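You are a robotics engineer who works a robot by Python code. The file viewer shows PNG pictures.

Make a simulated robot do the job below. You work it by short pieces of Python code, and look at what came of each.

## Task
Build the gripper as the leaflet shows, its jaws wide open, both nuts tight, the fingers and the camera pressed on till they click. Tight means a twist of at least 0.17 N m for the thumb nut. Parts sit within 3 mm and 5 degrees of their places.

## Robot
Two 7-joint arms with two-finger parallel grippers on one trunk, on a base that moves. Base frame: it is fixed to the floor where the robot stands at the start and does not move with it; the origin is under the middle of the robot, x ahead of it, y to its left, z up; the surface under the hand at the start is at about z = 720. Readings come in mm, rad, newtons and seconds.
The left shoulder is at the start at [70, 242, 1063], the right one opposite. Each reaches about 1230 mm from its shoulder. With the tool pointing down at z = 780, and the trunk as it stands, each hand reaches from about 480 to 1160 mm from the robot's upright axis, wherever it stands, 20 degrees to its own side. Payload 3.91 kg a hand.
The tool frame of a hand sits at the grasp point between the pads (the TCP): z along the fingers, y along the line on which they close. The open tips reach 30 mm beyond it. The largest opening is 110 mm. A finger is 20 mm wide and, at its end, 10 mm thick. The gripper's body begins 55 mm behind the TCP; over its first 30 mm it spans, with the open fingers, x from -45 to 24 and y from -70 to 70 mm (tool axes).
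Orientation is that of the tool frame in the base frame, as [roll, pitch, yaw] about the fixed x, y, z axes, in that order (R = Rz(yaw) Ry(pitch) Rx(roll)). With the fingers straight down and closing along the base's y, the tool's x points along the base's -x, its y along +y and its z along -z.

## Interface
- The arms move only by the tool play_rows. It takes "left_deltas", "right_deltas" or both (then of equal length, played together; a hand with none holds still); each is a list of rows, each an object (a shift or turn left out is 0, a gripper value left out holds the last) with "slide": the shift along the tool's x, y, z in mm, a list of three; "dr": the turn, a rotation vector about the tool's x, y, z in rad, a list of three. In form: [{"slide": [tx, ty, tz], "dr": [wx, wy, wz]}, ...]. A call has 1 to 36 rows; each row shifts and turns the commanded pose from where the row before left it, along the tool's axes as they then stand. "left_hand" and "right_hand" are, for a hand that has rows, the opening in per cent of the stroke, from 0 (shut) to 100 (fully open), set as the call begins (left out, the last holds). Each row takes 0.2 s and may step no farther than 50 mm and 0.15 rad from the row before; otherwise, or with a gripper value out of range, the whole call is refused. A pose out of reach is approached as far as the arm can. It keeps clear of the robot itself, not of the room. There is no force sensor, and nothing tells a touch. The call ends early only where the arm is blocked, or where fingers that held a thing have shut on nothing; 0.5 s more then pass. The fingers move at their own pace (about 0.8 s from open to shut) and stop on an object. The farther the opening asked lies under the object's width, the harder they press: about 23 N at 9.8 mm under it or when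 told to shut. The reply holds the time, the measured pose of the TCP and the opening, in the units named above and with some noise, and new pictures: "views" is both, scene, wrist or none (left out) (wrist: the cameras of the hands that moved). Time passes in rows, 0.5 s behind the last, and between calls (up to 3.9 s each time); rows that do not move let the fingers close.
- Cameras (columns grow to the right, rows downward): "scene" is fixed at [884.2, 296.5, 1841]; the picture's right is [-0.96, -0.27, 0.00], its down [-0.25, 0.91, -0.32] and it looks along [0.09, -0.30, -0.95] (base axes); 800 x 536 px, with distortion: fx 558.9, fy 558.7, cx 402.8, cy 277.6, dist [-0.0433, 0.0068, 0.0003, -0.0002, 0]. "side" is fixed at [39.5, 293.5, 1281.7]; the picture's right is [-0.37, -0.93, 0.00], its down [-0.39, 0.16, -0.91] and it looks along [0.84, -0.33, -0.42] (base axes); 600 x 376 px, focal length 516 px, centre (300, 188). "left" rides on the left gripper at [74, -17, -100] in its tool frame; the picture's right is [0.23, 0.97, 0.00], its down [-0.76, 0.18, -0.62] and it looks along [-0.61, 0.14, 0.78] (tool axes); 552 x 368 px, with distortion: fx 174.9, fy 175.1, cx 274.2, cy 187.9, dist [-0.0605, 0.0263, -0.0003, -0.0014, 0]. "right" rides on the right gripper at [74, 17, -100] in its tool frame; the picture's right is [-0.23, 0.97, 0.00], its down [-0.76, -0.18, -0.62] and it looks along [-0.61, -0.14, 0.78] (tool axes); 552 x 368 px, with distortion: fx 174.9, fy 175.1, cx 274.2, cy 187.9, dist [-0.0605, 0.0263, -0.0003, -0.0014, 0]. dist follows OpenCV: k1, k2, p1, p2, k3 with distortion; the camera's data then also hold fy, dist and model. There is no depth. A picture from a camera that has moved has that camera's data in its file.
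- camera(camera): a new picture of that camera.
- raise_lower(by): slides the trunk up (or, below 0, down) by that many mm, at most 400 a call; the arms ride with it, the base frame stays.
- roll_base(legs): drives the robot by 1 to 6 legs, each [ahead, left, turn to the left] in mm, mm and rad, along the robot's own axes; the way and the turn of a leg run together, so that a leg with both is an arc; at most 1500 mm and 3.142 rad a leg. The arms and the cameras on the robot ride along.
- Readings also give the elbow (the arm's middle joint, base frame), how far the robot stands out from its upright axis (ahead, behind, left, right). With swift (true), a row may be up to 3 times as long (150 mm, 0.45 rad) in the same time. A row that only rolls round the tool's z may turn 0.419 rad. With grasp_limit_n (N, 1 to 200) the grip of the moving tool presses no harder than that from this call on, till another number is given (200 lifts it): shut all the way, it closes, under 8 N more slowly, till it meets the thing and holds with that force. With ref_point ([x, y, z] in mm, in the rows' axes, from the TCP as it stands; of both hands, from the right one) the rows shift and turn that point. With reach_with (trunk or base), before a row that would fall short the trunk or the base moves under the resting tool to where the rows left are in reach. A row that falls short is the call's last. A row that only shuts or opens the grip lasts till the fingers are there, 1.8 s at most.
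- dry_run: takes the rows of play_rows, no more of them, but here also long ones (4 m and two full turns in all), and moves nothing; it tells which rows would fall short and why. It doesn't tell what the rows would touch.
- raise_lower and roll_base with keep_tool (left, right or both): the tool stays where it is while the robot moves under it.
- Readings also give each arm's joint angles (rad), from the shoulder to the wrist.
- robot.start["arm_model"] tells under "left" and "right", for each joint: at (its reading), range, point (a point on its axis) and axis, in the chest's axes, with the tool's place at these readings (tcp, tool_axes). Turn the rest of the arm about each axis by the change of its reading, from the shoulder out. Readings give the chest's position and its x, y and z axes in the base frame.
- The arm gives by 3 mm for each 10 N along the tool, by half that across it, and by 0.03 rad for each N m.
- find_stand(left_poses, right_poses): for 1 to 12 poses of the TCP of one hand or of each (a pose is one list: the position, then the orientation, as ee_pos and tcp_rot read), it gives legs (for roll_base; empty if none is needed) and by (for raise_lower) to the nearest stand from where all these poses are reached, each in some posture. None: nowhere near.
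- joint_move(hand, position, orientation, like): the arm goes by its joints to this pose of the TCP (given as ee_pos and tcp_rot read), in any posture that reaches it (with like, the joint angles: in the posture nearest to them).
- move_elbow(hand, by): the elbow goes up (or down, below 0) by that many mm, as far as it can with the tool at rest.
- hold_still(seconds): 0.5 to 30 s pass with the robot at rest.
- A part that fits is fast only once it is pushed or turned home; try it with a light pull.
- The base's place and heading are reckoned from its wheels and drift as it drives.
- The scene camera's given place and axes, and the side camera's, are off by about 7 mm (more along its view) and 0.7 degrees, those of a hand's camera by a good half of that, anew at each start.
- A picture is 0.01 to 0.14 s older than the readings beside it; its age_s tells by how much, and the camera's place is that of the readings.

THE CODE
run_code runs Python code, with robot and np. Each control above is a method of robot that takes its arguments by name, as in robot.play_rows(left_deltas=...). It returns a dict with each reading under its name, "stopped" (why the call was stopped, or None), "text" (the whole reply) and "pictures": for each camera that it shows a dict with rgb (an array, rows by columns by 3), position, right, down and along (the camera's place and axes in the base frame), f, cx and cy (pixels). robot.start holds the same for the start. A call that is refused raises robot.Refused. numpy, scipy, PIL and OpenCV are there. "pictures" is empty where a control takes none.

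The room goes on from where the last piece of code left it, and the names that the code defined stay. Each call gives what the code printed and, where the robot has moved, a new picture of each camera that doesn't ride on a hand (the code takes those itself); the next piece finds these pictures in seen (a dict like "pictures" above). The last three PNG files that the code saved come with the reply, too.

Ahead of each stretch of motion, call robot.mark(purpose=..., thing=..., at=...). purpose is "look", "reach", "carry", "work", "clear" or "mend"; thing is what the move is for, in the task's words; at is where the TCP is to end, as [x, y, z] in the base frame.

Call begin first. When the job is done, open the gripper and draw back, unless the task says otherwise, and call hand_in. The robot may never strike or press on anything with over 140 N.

Request:
begin()

```text
The code runs in /workdir/runs/start0.
time_s: 0.0
left_ee_pos: [654.9, 250.9, 1063.1]
left_tcp_rot: [3.141, -0.001, -3.14]
left_gripper_width: 109.9
left_joint angles: [1.454, 0.901, -1.016, 2.047, -1.424, 2.012, -1.984]
left_elbow: [430.1, 647.1, 1042.7]
right_ee_pos: [827.0, -325.2, 1028.4]
right_tcp_rot: [3.142, -0.001, -3.141]
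right_gripper_width: 109.6
right_joint angles: [1.424, 0.819, -1.042, 1.634, -1.66, 1.99, -2.374]
right_elbow: [461.3, -616.9, 1022.9]
trunk travel left (down, up): [-508.0, 432.0]
robot x, y, heading: [-1.5, -2.9, -0.001]
stands out: [893.0, 270.0, 741.0, 713.0]
chest position: [9.7, -0.7, 1061.5]
chest axes: [[1.0, 0.0, -0.0098], [0.0, 1.0, 0.0001], [0.0098, -0.0001, 1.0]]
at 0 s; pictures: scene, side
```

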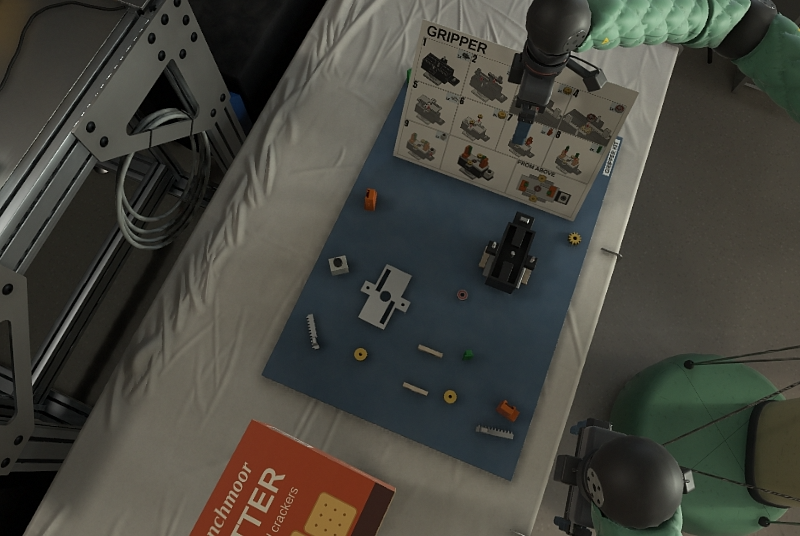

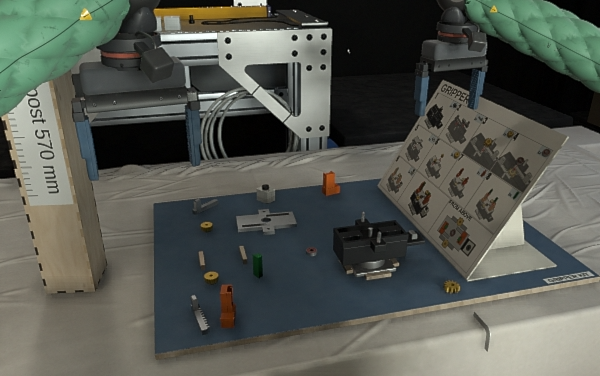

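```python
from PIL import Image
import cv2, json
def save(a,name,scale=1,box=None):
    if box is not None:
        x0,y0,x1,y1=box; a=a[y0:y1,x0:x1]
    if scale!=1: a=cv2.resize(a,None,fx=scale,fy=scale,interpolation=cv2.INTER_CUBIC)
    Image.fromarray(a).save(name)
P={}
for c in ['scene','side','left','right']:
    r=robot.camera(camera=c); P[c]=r['pictures'][c]
    print(c,{k:v for k,v in P[c].items() if k!='rgb'})
print(r['text'])
save(P['scene']['rgb'],'a.png',4,(380,10,650,230))
save(P['left']['rgb'],'b.png',2)
save(P['right']['rgb'],'c.png',2)
print(robot.start.keys()); print(robot.start['arm_model'])
```

```text
scene {'position': array([ 884.2,  296.5, 1841. ]), 'right': array([-0.9633, -0.2686,  0.    ]), 'down': array([-0.2548,  0.9137, -0.3165]), 'along': array([ 0.085 , -0.3048, -0.9486]), 'f': 558.9, 'cx': 402.8, 'cy': 277.6, 'fy': 558.7, 'dist': array([-0.0433,  0.0068,  0.0003, -0.0002,  0.    ]), 'model': 'radial', 'age_s': 0.085}
side {'position': array([  39.5,  293.5, 1281.7]), 'right': array([-0.3674, -0.9301,  0.    ]), 'down': array([-0.3944,  0.1558, -0.9056]), 'along': array([ 0.8423, -0.3327, -0.4241]), 'f': 516.5, 'cx': 300.0, 'cy': 188.0, 'age_s': 0.103}
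left {'position': array([ 580.8,  231.6, 1164.5]), 'right': array([-2.279e-01,  9.737e-01, -3.000e-04]), 'down': array([0.7615, 0.1783, 0.6231]), 'along': array([ 0.6068,  0.1418, -0.7821]), 'f': 174.9, 'cx': 274.2, 'cy': 187.9, 'fy': 175.1, 'dist': array([-0.0605,  0.0263, -0.0003, -0.0014,  0.    ]), 'model': 'radial', 'age_s': 0.026}
right {'position': array([ 752.2, -307.1, 1126.9]), 'right': array([ 0.2262,  0.9741, -0.0012]), 'down': array([ 0.7623, -0.1763,  0.6227]), 'along': array([ 0.6063, -0.1417, -0.7825]), 'f': 174.9, 'cx': 274.2, 'cy': 187.9, 'fy': 175.1, 'dist': array([-0.0605,  0.0263, -0.0003, -0.0014,  0.    ]), 'model': 'radial', 'age_s': 0.03}
taken
dict_keys(['stopped', 'text', 'time_s', 'left_ee_pos', 'left_tcp_rot', 'left_gripper_width', 'left_joint angles', 'left_elbow', 'right_ee_pos', 'right_tcp_rot', 'right_gripper_width', 'right_joint angles', 'right_elbow', 'trunk travel left (down, up)', 'robot x, y, heading', 'stands out', 'chest position', 'chest axes', 'pictures', 'arm_model'])
{'left': {'at': [1.45403, 0.90129, -1.01526, 2.04762, -1.42349, 2.01167, -1.98426], 'range': [[-1.15192, 2.96706], [-0.40143, 2.56563], [-2.56563, 2.56563], [0.03491, 2.51327], [-2.86234, 2.86234], [-2.00713, 2.00713], [-3.00197, 3.00197]], 'point': [[59.6, 156.0, 1.3], [59.6, 242.6, 1.3], [159.7, 369.8, -9.4], [420.0, 647.0, -17.7], [509.4, 531.6, 57.0], [630.0, 250.4, 204.1], [631.0, 250.4, 149.1]], 'axis': [[0.0, -1.0, 0.0001], [0.1067, 0.0001, 0.9943], [-0.6171, -0.7841, 0.0663], [0.3204, -0.3274, -0.8889], [-0.3553, 0.8283, -0.4332], [0.9156, 0.4017, 0.0171], [-0.0185, -0.0003, 0.9998]], 'slides': [False, False, False, False, False, False, False], 'tcp': [633.5, 250.5, 14.1], 'tool_axes': [[-0.9998, 0.0, -0.0185], [0.0, 1.0, 0.0003], [0.0185, 0.0003, -0.9998]]},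 'right': {'at': [1.42367, 0.81821, -1.04196, 1.63415, -1.65946, 1.98985, -2.37312], 'range': [[-1.15192, 2.96706], [-0.40143, 2.56563], [-2.56563, 2.56563], [0.03491, 2.51327], [-2.86234, 2.86234], [-2.00713, 2.00713], [-3.00197, 3.00197]], 'point': [[59.6, -155.8, 1.3], [59.6, -242.4, 1.4], [169.5, -360.8, -13.8], [451.5, -615.2, -33.9], [581.9, -539.4, 30.5], [802.2, -323.8, 172.6], [803.3, -323.8, 117.6]], 'axis': [[0.0, -1.0, 0.0001], [-0.1369, -0.0001, -0.9906], [0.6771, -0.7299, -0.0935], [-0.2466, -0.3448, 0.9057], [0.6491, 0.6352, 0.4186], [-0.695, 0.7189, -0.0134], [0.0186, -0.0006, -0.9998]], 'slides': [False, False, False, False, False, False, False], 'tcp': [805.8, -323.9, -17.4], 'tool_axes': [[-0.9998, 0.0, -0.0186], [0.0, 1.0, -0.0006], [0.0186, -0.0006, -0.9998]]}}
at 0 s; pictures: a.png, b.png, c.png
```

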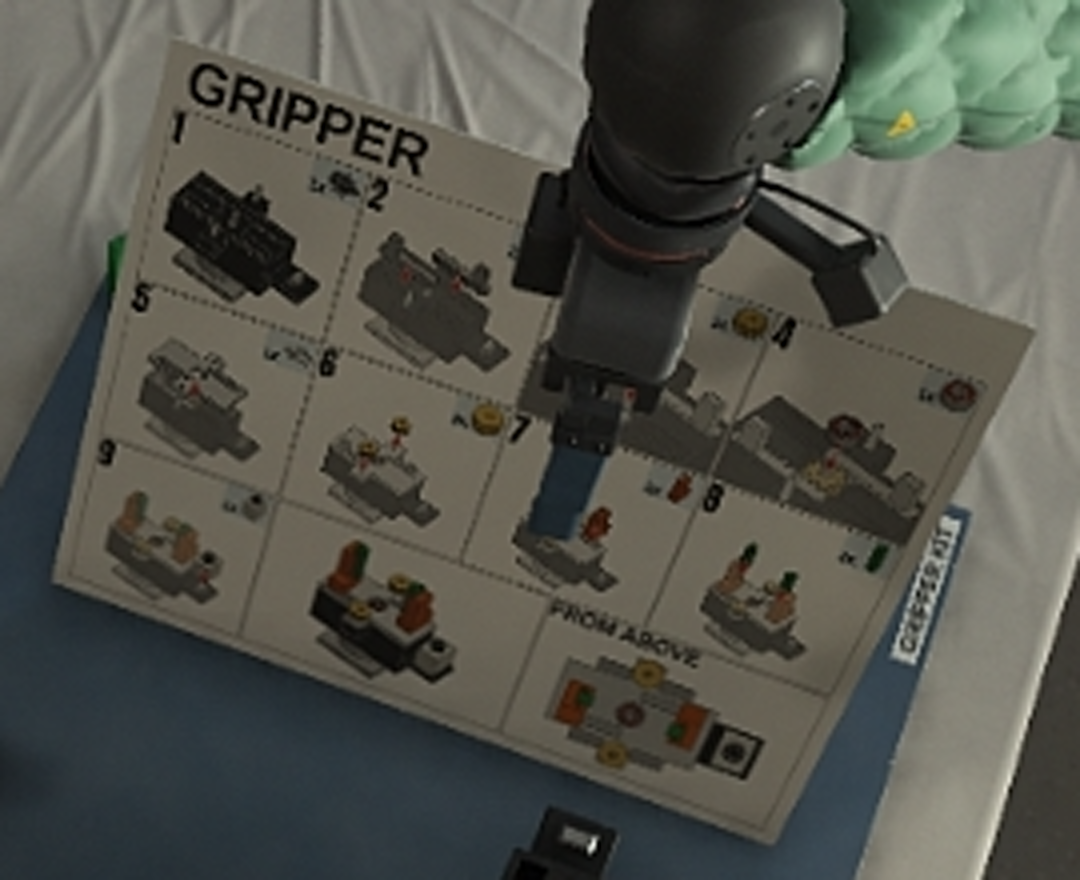

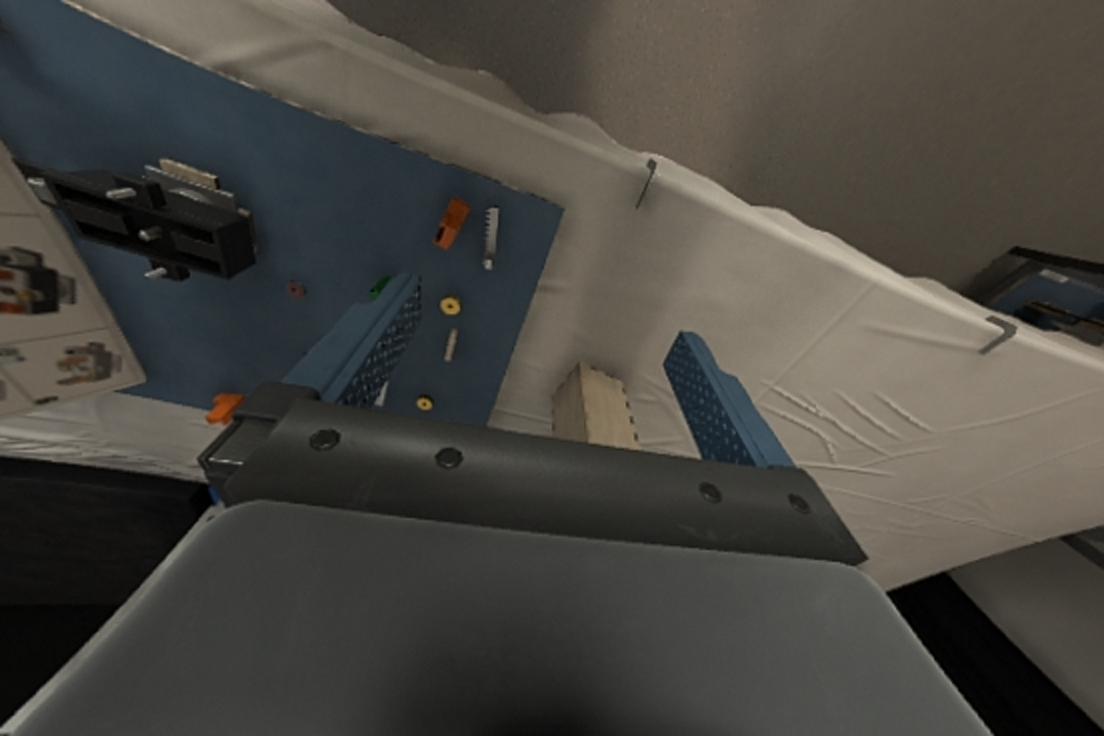

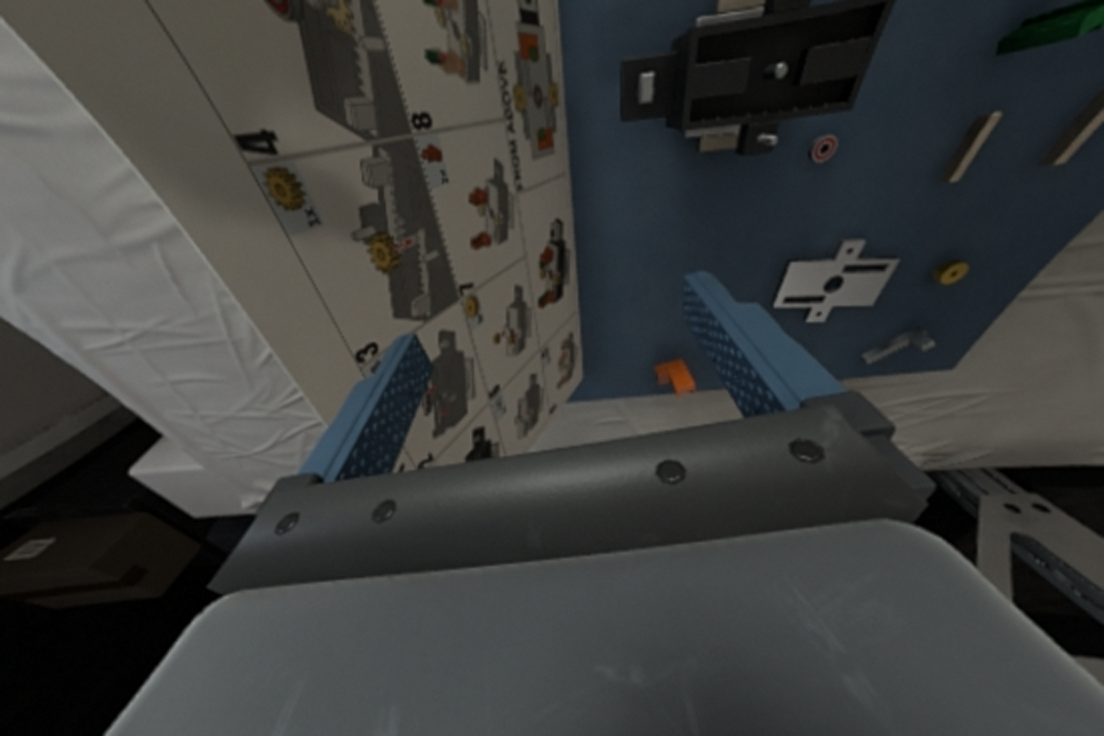

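```python
def shot(c,n=6):
    acc=None
    for i in range(n):
        p=robot.camera(camera=c)['pictures'][c]
        acc=p['rgb'].astype(float) if acc is None else acc+p['rgb']
    p=dict(p); p['f32']=acc/n; p['rgb']=np.clip(acc/n+.5,0,255).astype(np.uint8); return p
def gam(a,g=0.7,k=1.0): return (np.clip(a.astype(float)/255*k,0,1)**g*255).astype(np.uint8)
for c in P: P[c]=shot(c,8)
P0=dict(P)
save(gam(P['scene']['rgb'],.7,1.3),'a.png',4,(280,170,600,460))
save(gam(P['side']['rgb'],.7,1.3),'b.png',4,(170,160,470,345))
save(gam(P['side']['rgb'],.7,1.3),'c.png',5,(370,70,580,300))
```

```text
at 0 s; pictures: a.png, b.png, c.png
```

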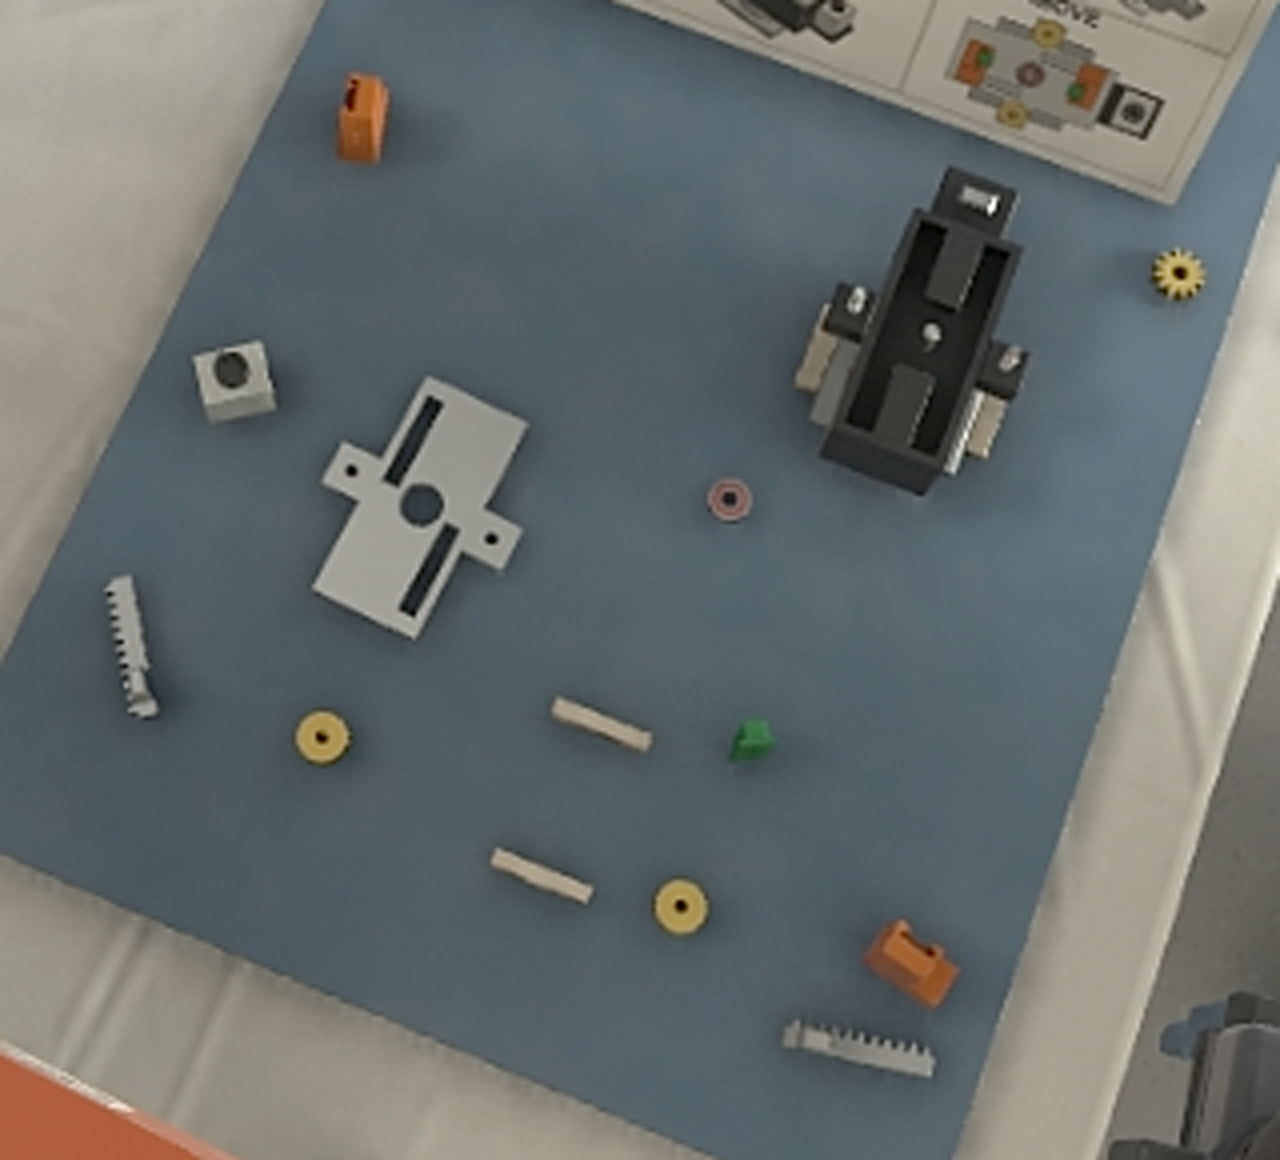

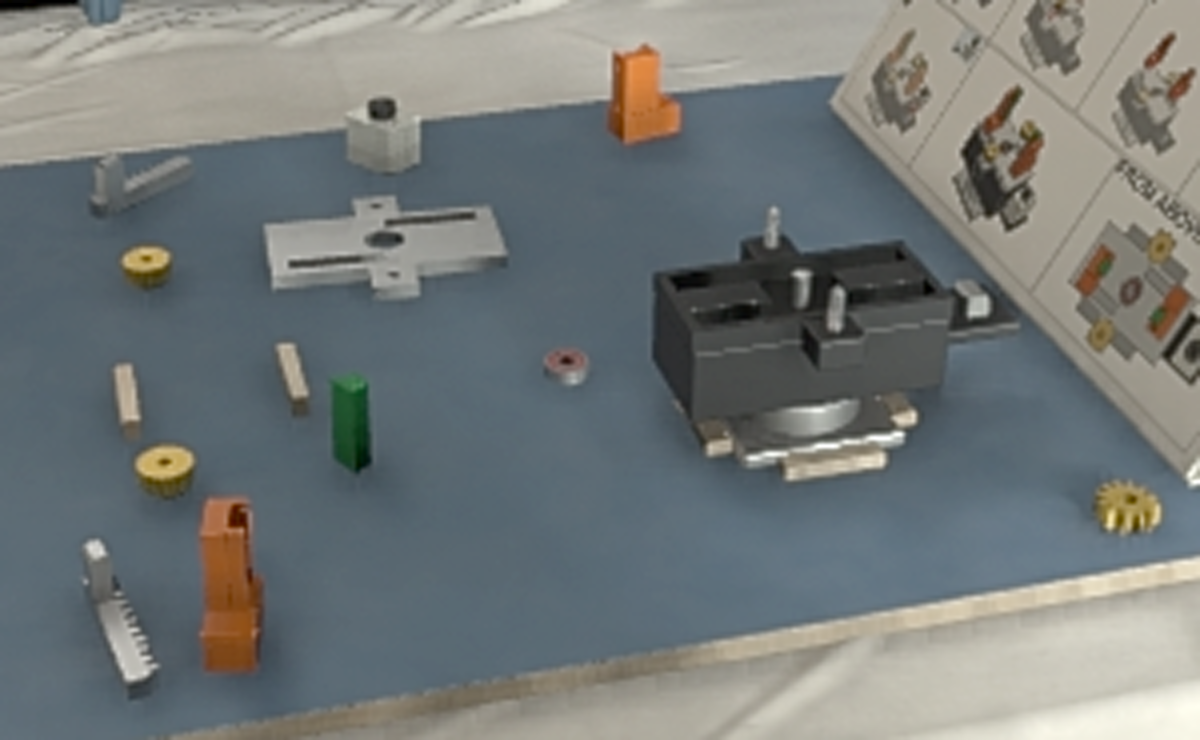

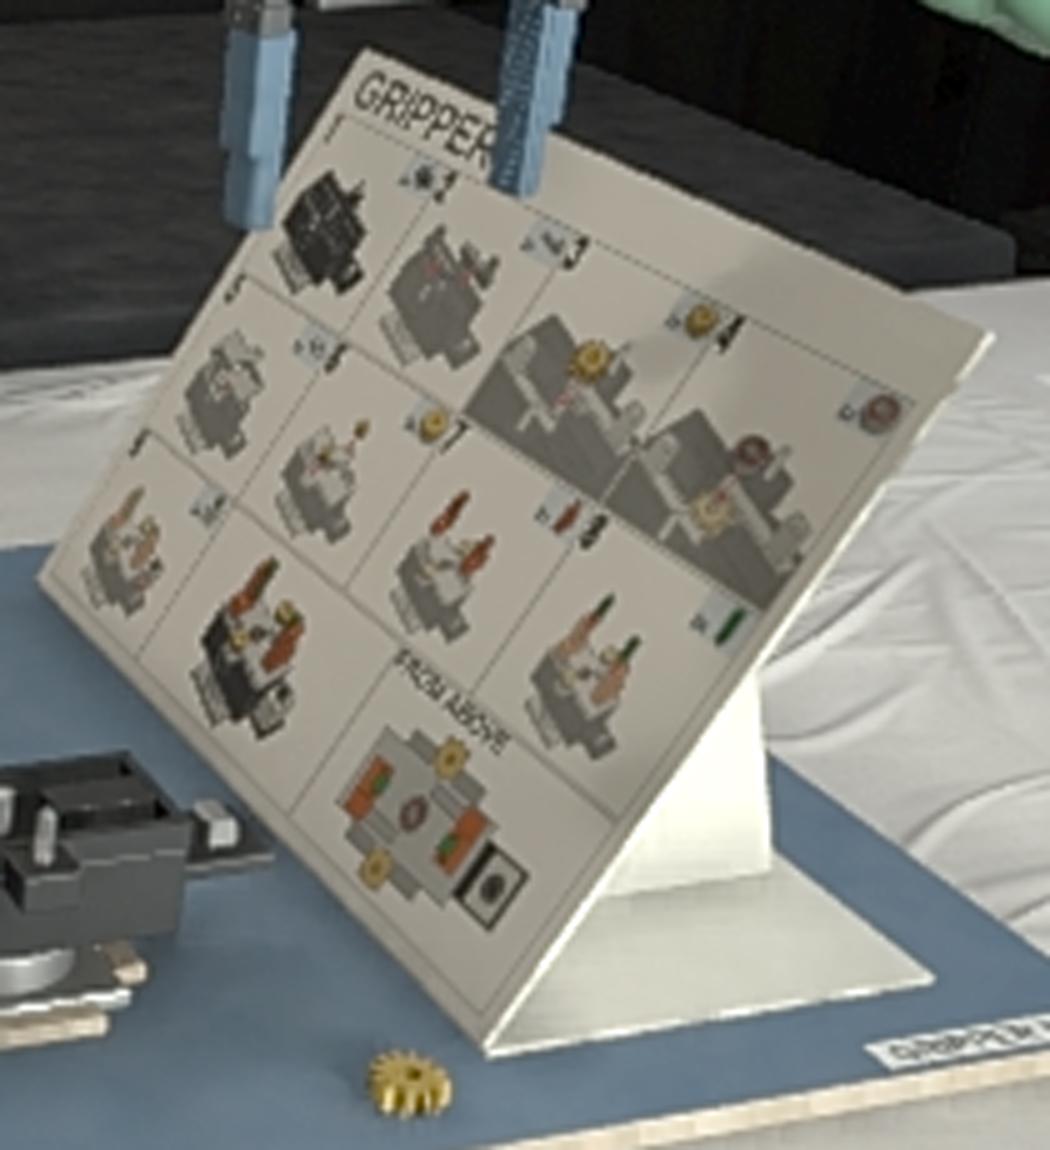

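```python
from scipy.spatial.transform import Rotation as Rot
from scipy.optimize import least_squares
def KD(p):
    K=np.array([[p['f'],0,p['cx']],[0,p.get('fy',p['f']),p['cy']],[0,0,1.]]); D=np.array(p.get('dist',np.zeros(5)),float); return K,D
def Rc(p):
    R=np.array([p['right'],p['down'],p['along']],float).T
    u,s,v=np.linalg.svd(R); return u@v
def proj(p,X):
    X=np.atleast_2d(np.array(X,float)); K,D=KD(p); c=(X-p['position'])@Rc(p)
    x=c[:,0]/c[:,2]; y=c[:,1]/c[:,2]; r2=x*x+y*y
    k=1+D[0]*r2+D[1]*r2**2+D[4]*r2**3
    xd=x*k+2*D[2]*x*y+D[3]*(r2+2*x*x); yd=y*k+D[2]*(r2+2*y*y)+2*D[3]*x*y
    return np.stack([K[0,0]*xd+K[0,2],K[1,1]*yd+K[1,2]],1)
def ray(p,uv):
    K,D=KD(p); uv=np.array(uv,float).reshape(-1,1,2)
    n=cv2.undistortPointsIter(uv,K,D,None,None,(3,100,1e-9)).reshape(-1,2)
    d=np.c_[n,np.ones(len(n))]@Rc(p).T; return d/np.linalg.norm(d,axis=1)[:,None]
def onz(p,uv,z):
    d=ray(p,uv); o=np.array(p['position']); return o+d*((z-o[2])/d[:,2])[:,None]
def tri(obs):
    A=np.zeros((3,3)); b=np.zeros(3)
    for p,uv in obs:
        d=ray(p,uv)[0]; M=np.eye(3)-np.outer(d,d); A+=M; b+=M@p['position']
    X=np.linalg.solve(A,b); return X,[np.round(proj(p,X)[0]-uv,1) for p,uv in obs]
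np.set_printoptions(precision=2,suppress=True,linewidth=160)
S,D_=P['scene'],P['side']
for n,a,b in [('TL',(423,19.5),(442.5,79.5)),('TR',(638.5,91.5),(568.5,136.5)),('BR',(573,220.5),(467.5,280.5)),('BL',(393,155),(377.5,185.5)),
  ('pinion',(574.5,238),(452,284.5)),('bearing',(462,294.3),(311.3,249.7)),('nutA',(360,354),(206.5,224.3)),('nutB',(450,396.3),(211,275)),('shaft',(512.5,253),(370,228)),('matcorner',(511,479),(156,353)),('matcorner2',(263,374),(153,203))]:
    print(n,*tri([(S,a),(D_,b)]))
src=np.float32([(423,19.5),(638.5,91.5),(573,220.5),(393,155)]); W,H=1400,1050
M=cv2.getPerspectiveTransform(src,np.float32([(0,0),(W,0),(W,H),(0,H)]))
save(cv2.warpPerspective(gam(S['rgb'],.8,1.7),M,(W,H),flags=cv2.INTER_CUBIC),'a.png')
save(np.ascontiguousarray(np.rot90(gam(P['right']['rgb'],.8,1.9)[0:250,80:310],-1)),'b.png',5)
save(gam(P['right']['rgb'],.7,1.9),'c.png',5,(290,0,552,210))
```

```text
TL [1063.75 -483.55  992.69] [array([-1.1,  1.7]), array([ 1.4, -0.8])]
TR [ 642.82 -435.66  991.14] [array([-0.9,  1. ]), array([ 1.3, -0.8])]
BR [ 661.38 -287.32  723.49] [array([-0.7,  1. ]), array([ 1.3, -0.6])]
BL [1085.05 -335.99  726.35] [array([-0.6,  1. ]), array([ 1. , -0.4])]
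pinion [ 652.36 -244.12  731.54] [array([-0.5,  0.7]), array([ 0.9, -0.4])]
bearing [856.03 -55.87 729.97] [array([-0.5,  1. ]), array([ 1.1, -0.4])]
nutA [1022.17  120.95  737.88] [array([-0.3,  0.7]), array([ 0.7, -0.2])]
nutB [829.29 154.06 739.14] [array([-0.3,  0.9]), array([ 1. , -0.3])]
shaft [ 781.24 -143.79  801.15] [array([-0.6,  1. ]), array([ 1.2, -0.5])]
matcorner [679.16 272.35 724.38] [array([-0.3,  1.4]), array([ 1.8, -0.5])]
matcorner2 [1199.1   211.57  723.54] [array([-0.6,  1.6]), array([ 1.4, -0.3])]
at 0 s; pictures: a.png, b.png, c.png
```

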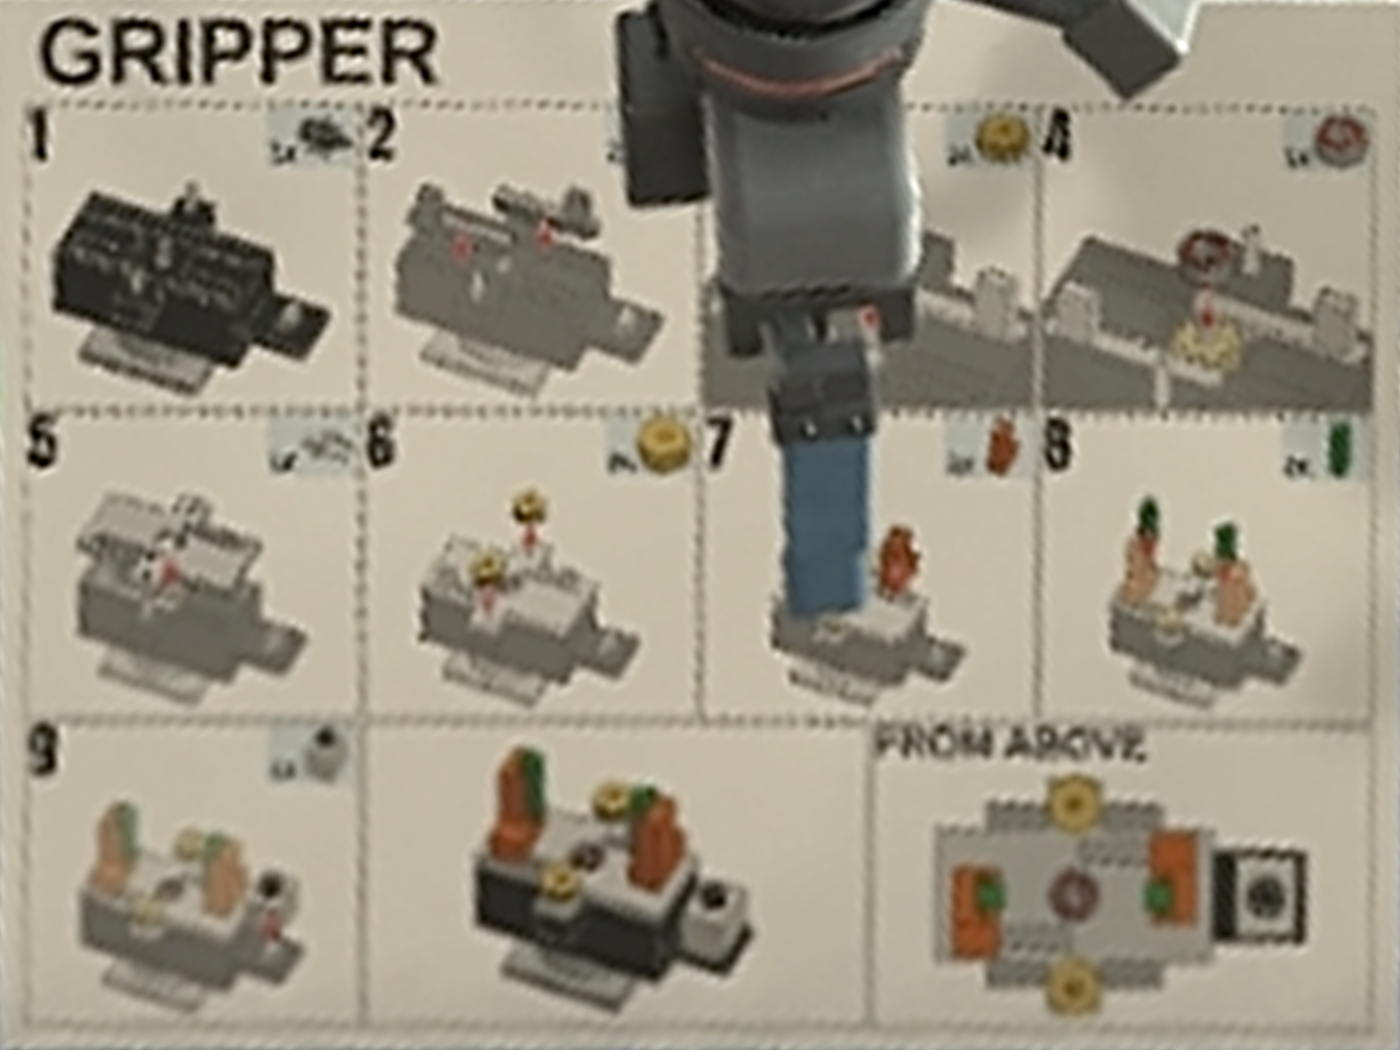

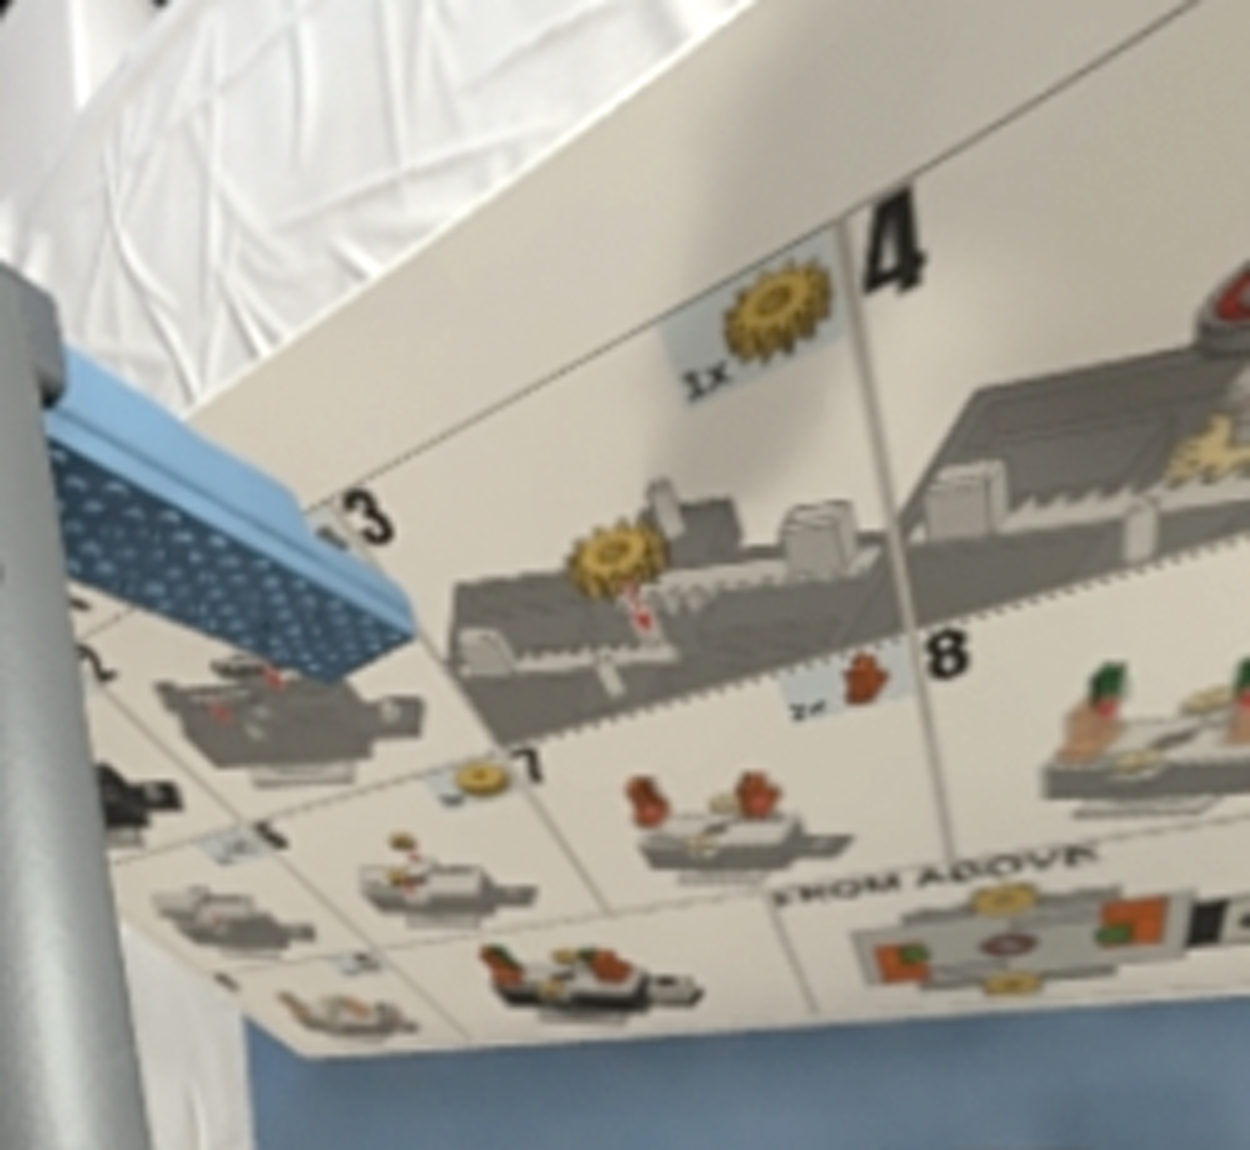

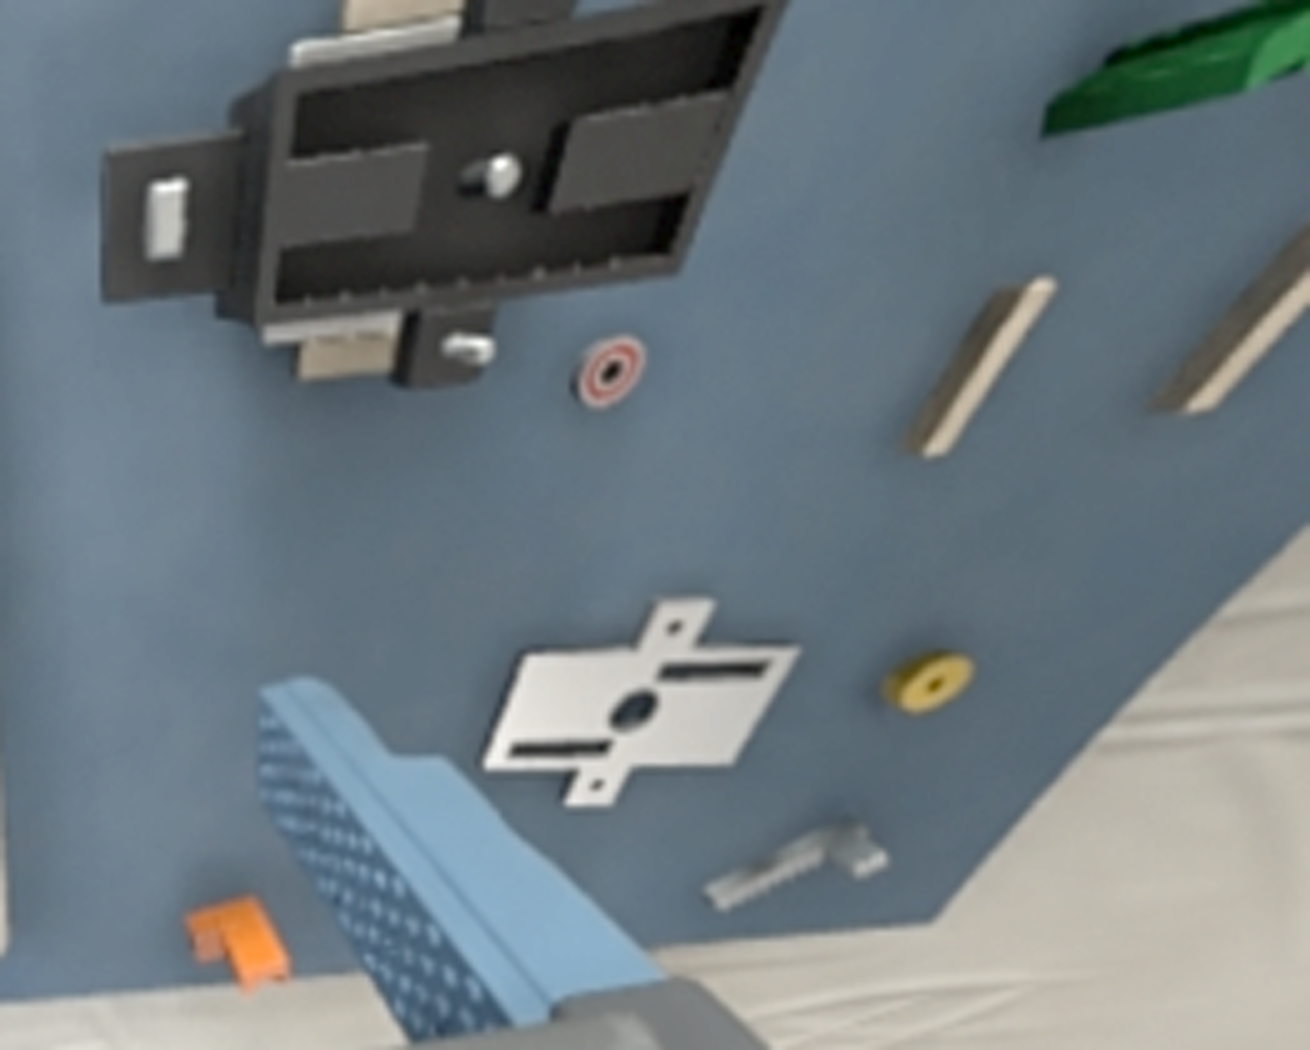

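```python
save(gam(S['rgb'],.7,1.5),'a.png',12,(375,40,445,110))
for z in (725,750,775): print(z,onz(S,[(408,70),(408,82)],z))
print('post',onz(D_,[(48,292),(97,291),(107,265)],720))
print('box',onz(S,[(253,420),(396,489)],1300), onz(S,[(253,420),(396,489)],1350))
print('mat',onz(D_,[(599,270),(525,218),(540,280)],725),onz(S,[(622,139),(511,479),(263,374),(405,88)],725))
print('table edge',onz(S,[(620,250),(560,440),(680,50)],720))
print('base',onz(S,[(612,420),(690,355)],200),onz(S,[(612,420),(690,355)],100))
save(gam(S['rgb'],.7,1.3),'b.png',2)
save(gam(D_['rgb'],.7,1.2),'c.png',2.5)
r=robot.dry_run(left_deltas=[{'slide':[-126,-395,200]}]); print(r)
```

```text
725 [[1114.36 -575.89  725.  ]
 [1105.05 -542.06  725.  ]]
750 [[1109.21 -556.35  750.  ]
 [1100.1  -523.28  750.  ]]
775 [[1104.05 -536.81  775.  ]
 [1095.16 -504.49  775.  ]]
post [[912.13 434.7  720.  ]
 [882.99 352.87 720.  ]
 [964.57 331.74 720.  ]]
box [[1030.95  297.4  1300.  ]
 [ 884.1   319.88 1300.  ]] [[1017.39  297.32 1350.  ]
 [ 884.11  317.71 1350.  ]]
mat [[ 595.35 -536.24  725.  ]
 [ 809.51 -557.65  725.  ]
 [ 611.35 -407.49  725.  ]] [[ 585.58 -525.26  725.  ]
 [ 679.24  269.69  725.  ]
 [1198.64  208.44  725.  ]
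 [1107.36 -523.45  725.  ]]
table edge [[ 548.65 -250.79  720.  ]
 [ 601.68  174.29  720.  ]
 [ 478.58 -827.57  720.  ]]
base [[ 335.7    23.43  200.  ]
 [ 137.51 -226.59  200.  ]] [[ 302.27    6.79  100.  ]
 [  92.01 -258.47  100.  ]]
{'stopped': None, 'text': 'every row is in reach', 'every row is in reach': '', 'pictures': {}}
at 0 s; pictures: scene, side, a.png, b.png, c.png
```

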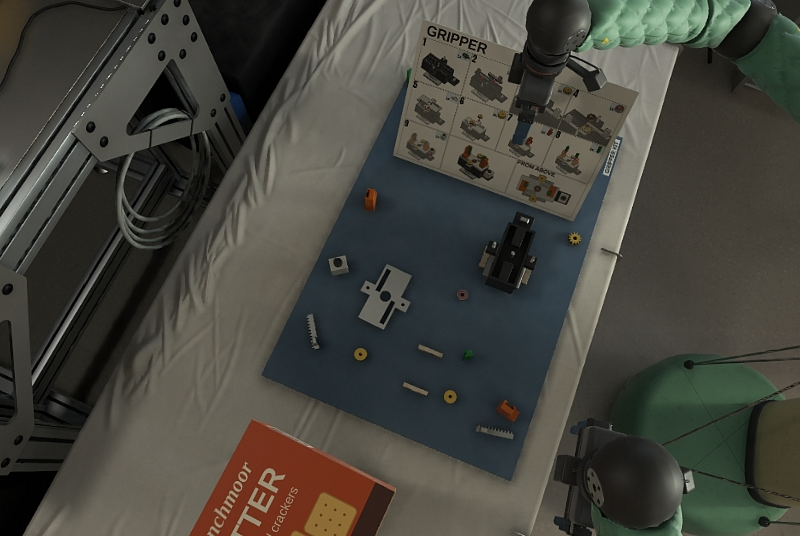

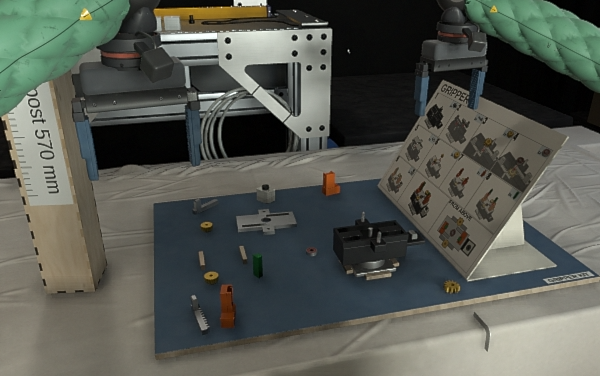

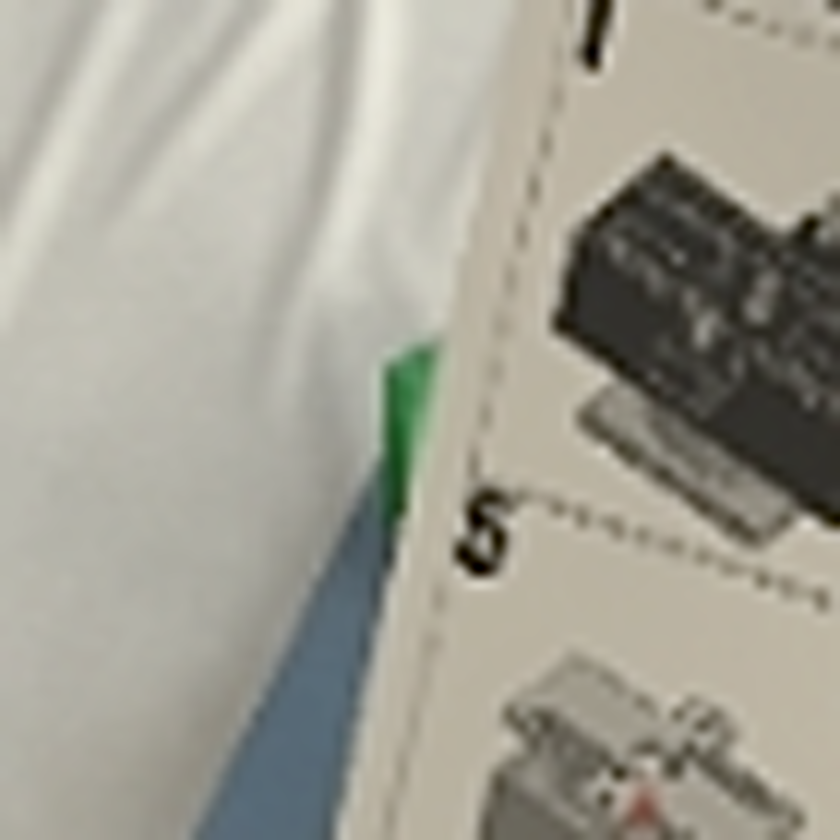

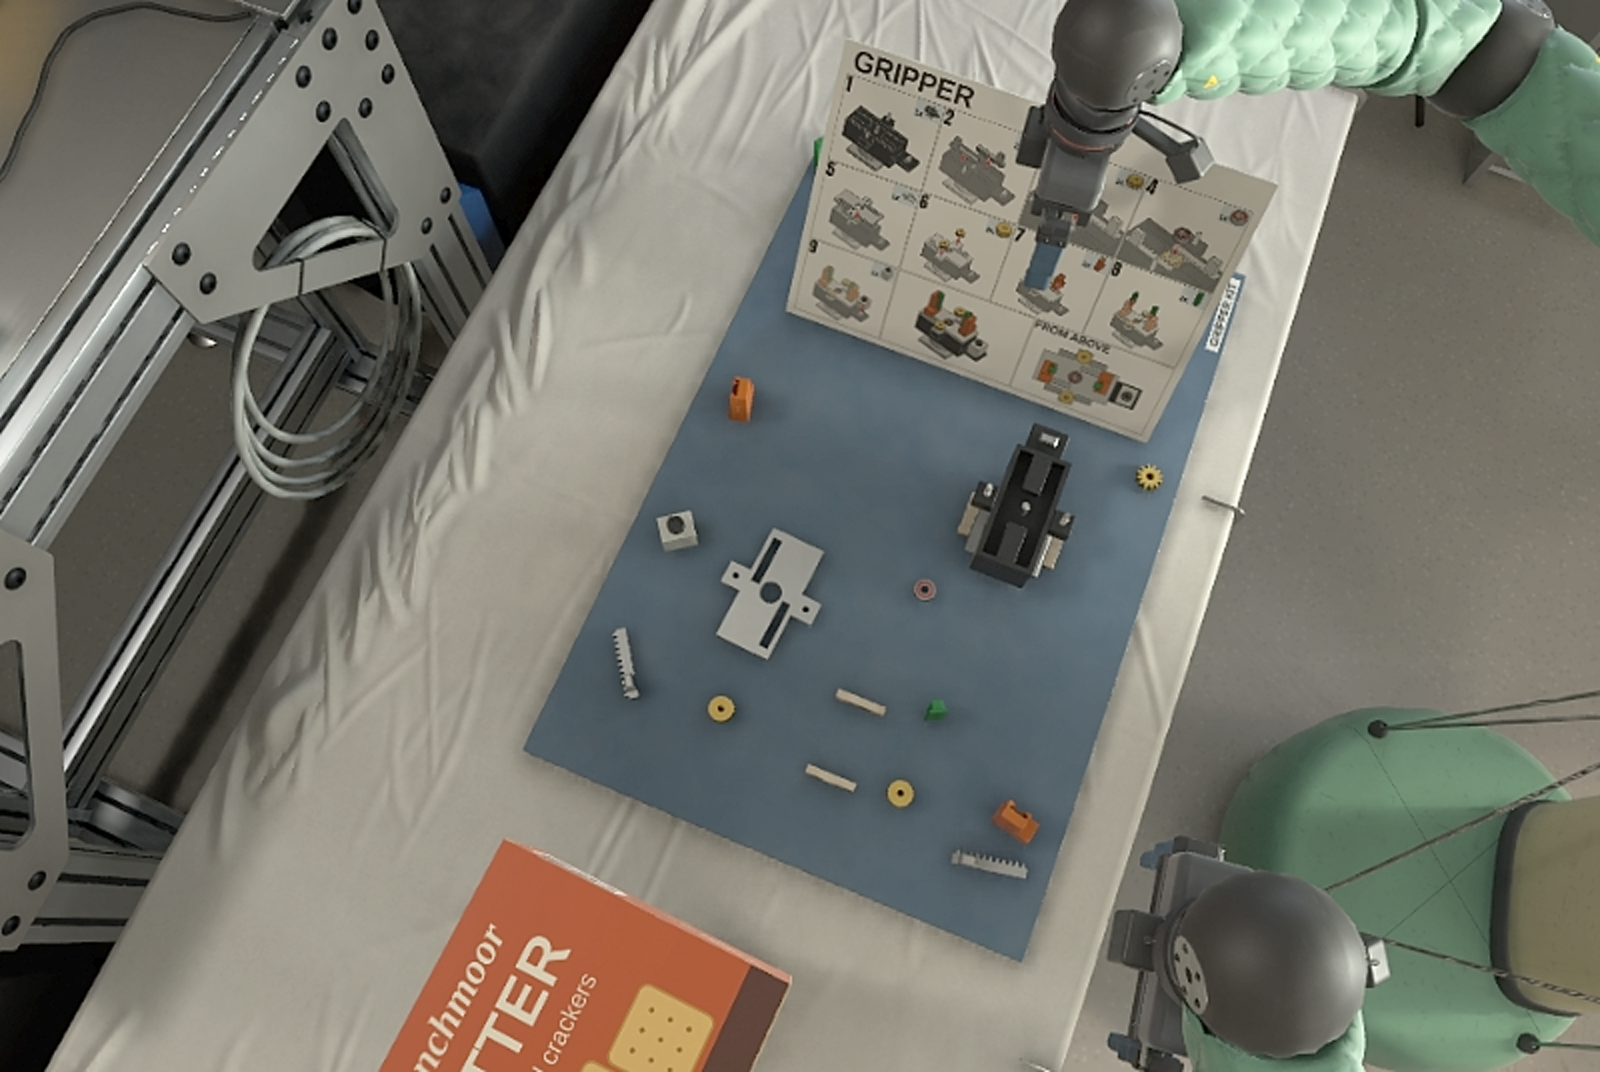

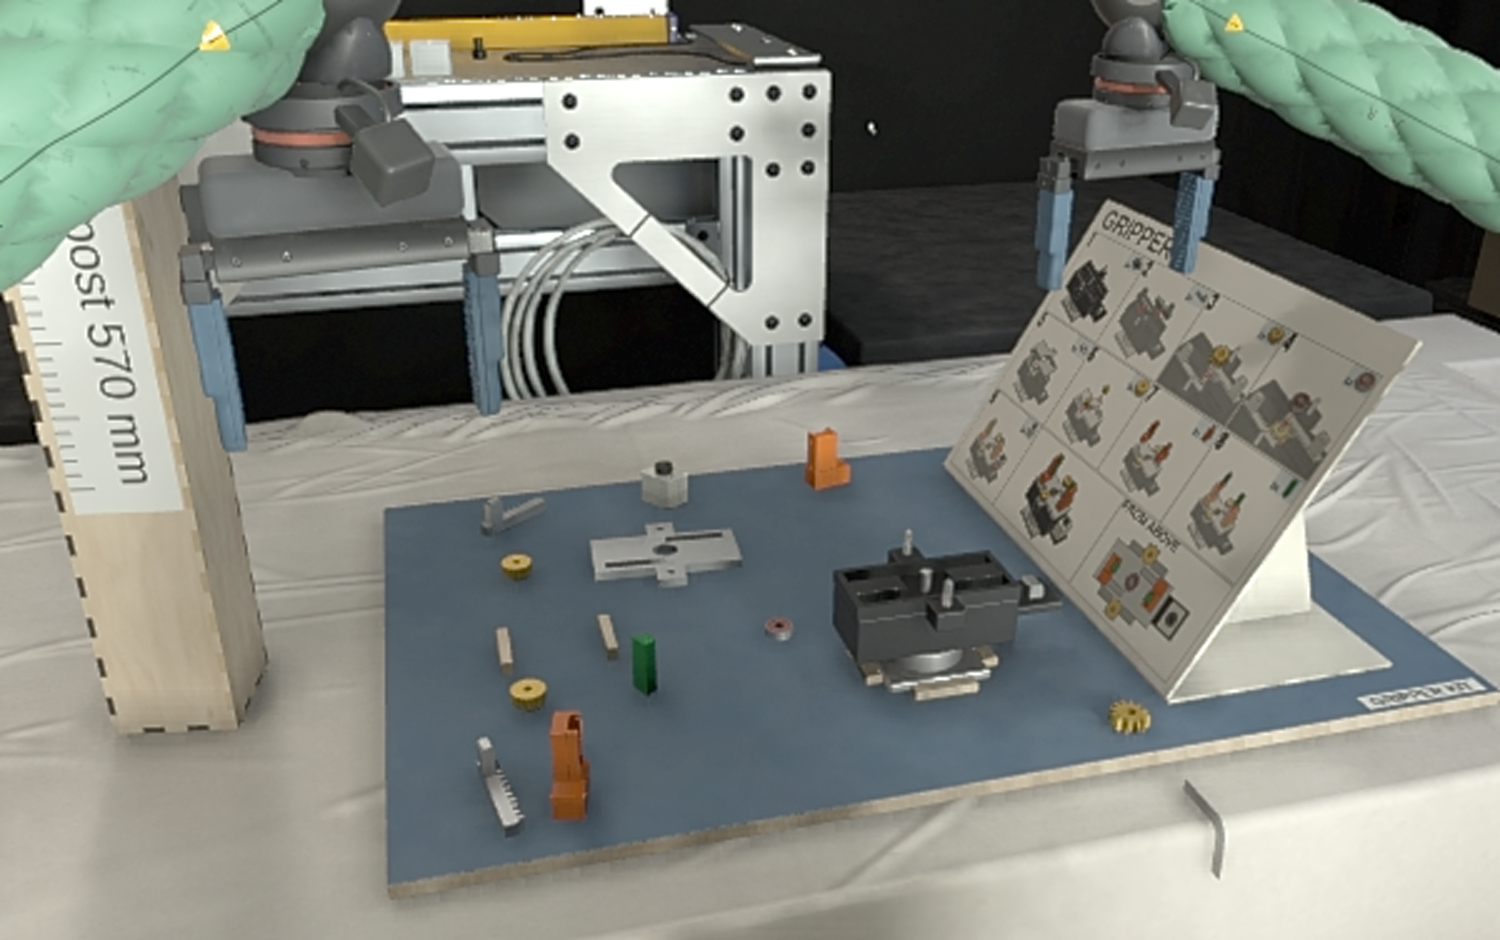

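```python
A=[]
for i in range(12):
    r=robot.camera(camera='left'); p=r['pictures']['left']; A.append(np.r_[p['position'],p['along']*1000,p['right']*1000])
A=np.array(A); print(r.keys()); print(A.mean(0),A.std(0))
print(onz(S,[(735,92),(770,80),(710,62)],0))
def Rt(psi):
    c,s=np.cos(np.radians(psi)),np.sin(np.radians(psi))
    return np.array([[c,-s,0],[s,c,0],[0,0,1]])@np.diag([-1.,1,-1])
def rpy(R): return Rot.from_matrix(R).as_euler('xyz').tolist()
L=[[765,210,770]+rpy(Rt(5)),[1100,128,770]+rpy(Rt(120)),[652,-244,760]+rpy(Rt(83)),[1100,-215,790]+rpy(Rt(0)),[1100,-40,760]+rpy(Rt(30)),[781,-144,830]+rpy(Rt(263))]
print(robot.find_stand(left_poses=L,right_poses=[[1095,-535,780]+rpy(Rt(0)),[775,-195,900]+rpy(Rt(0))])['text'])
save(gam(S['rgb'],.5,1.5),'a.png',4,(600,0,800,250))
save(gam(P['left']['rgb'],.7,1.6),'b.png',5,(0,60,290,230))
import inspect; print([m for m in dir(robot) if not m.startswith('_')])
```

```text
dict_keys(['stopped', 'text', 'taken', 'pictures'])
[ 580.8  231.6 1164.5  606.8  141.8 -782.1 -227.9  973.7   -0.3] [0. 0. 0. 0. 0. 0. 0. 0. 0.]
[[  -19.08 -1404.97     0.  ]
 [ -155.25 -1506.43    -0.  ]
 [   91.86 -1524.5     -0.  ]]
legs: [[300.0, -75.0, 0.0]]
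by: 0.0
['Refused', 'start']
at 0 s; pictures: scene, side, a.png, b.png
```

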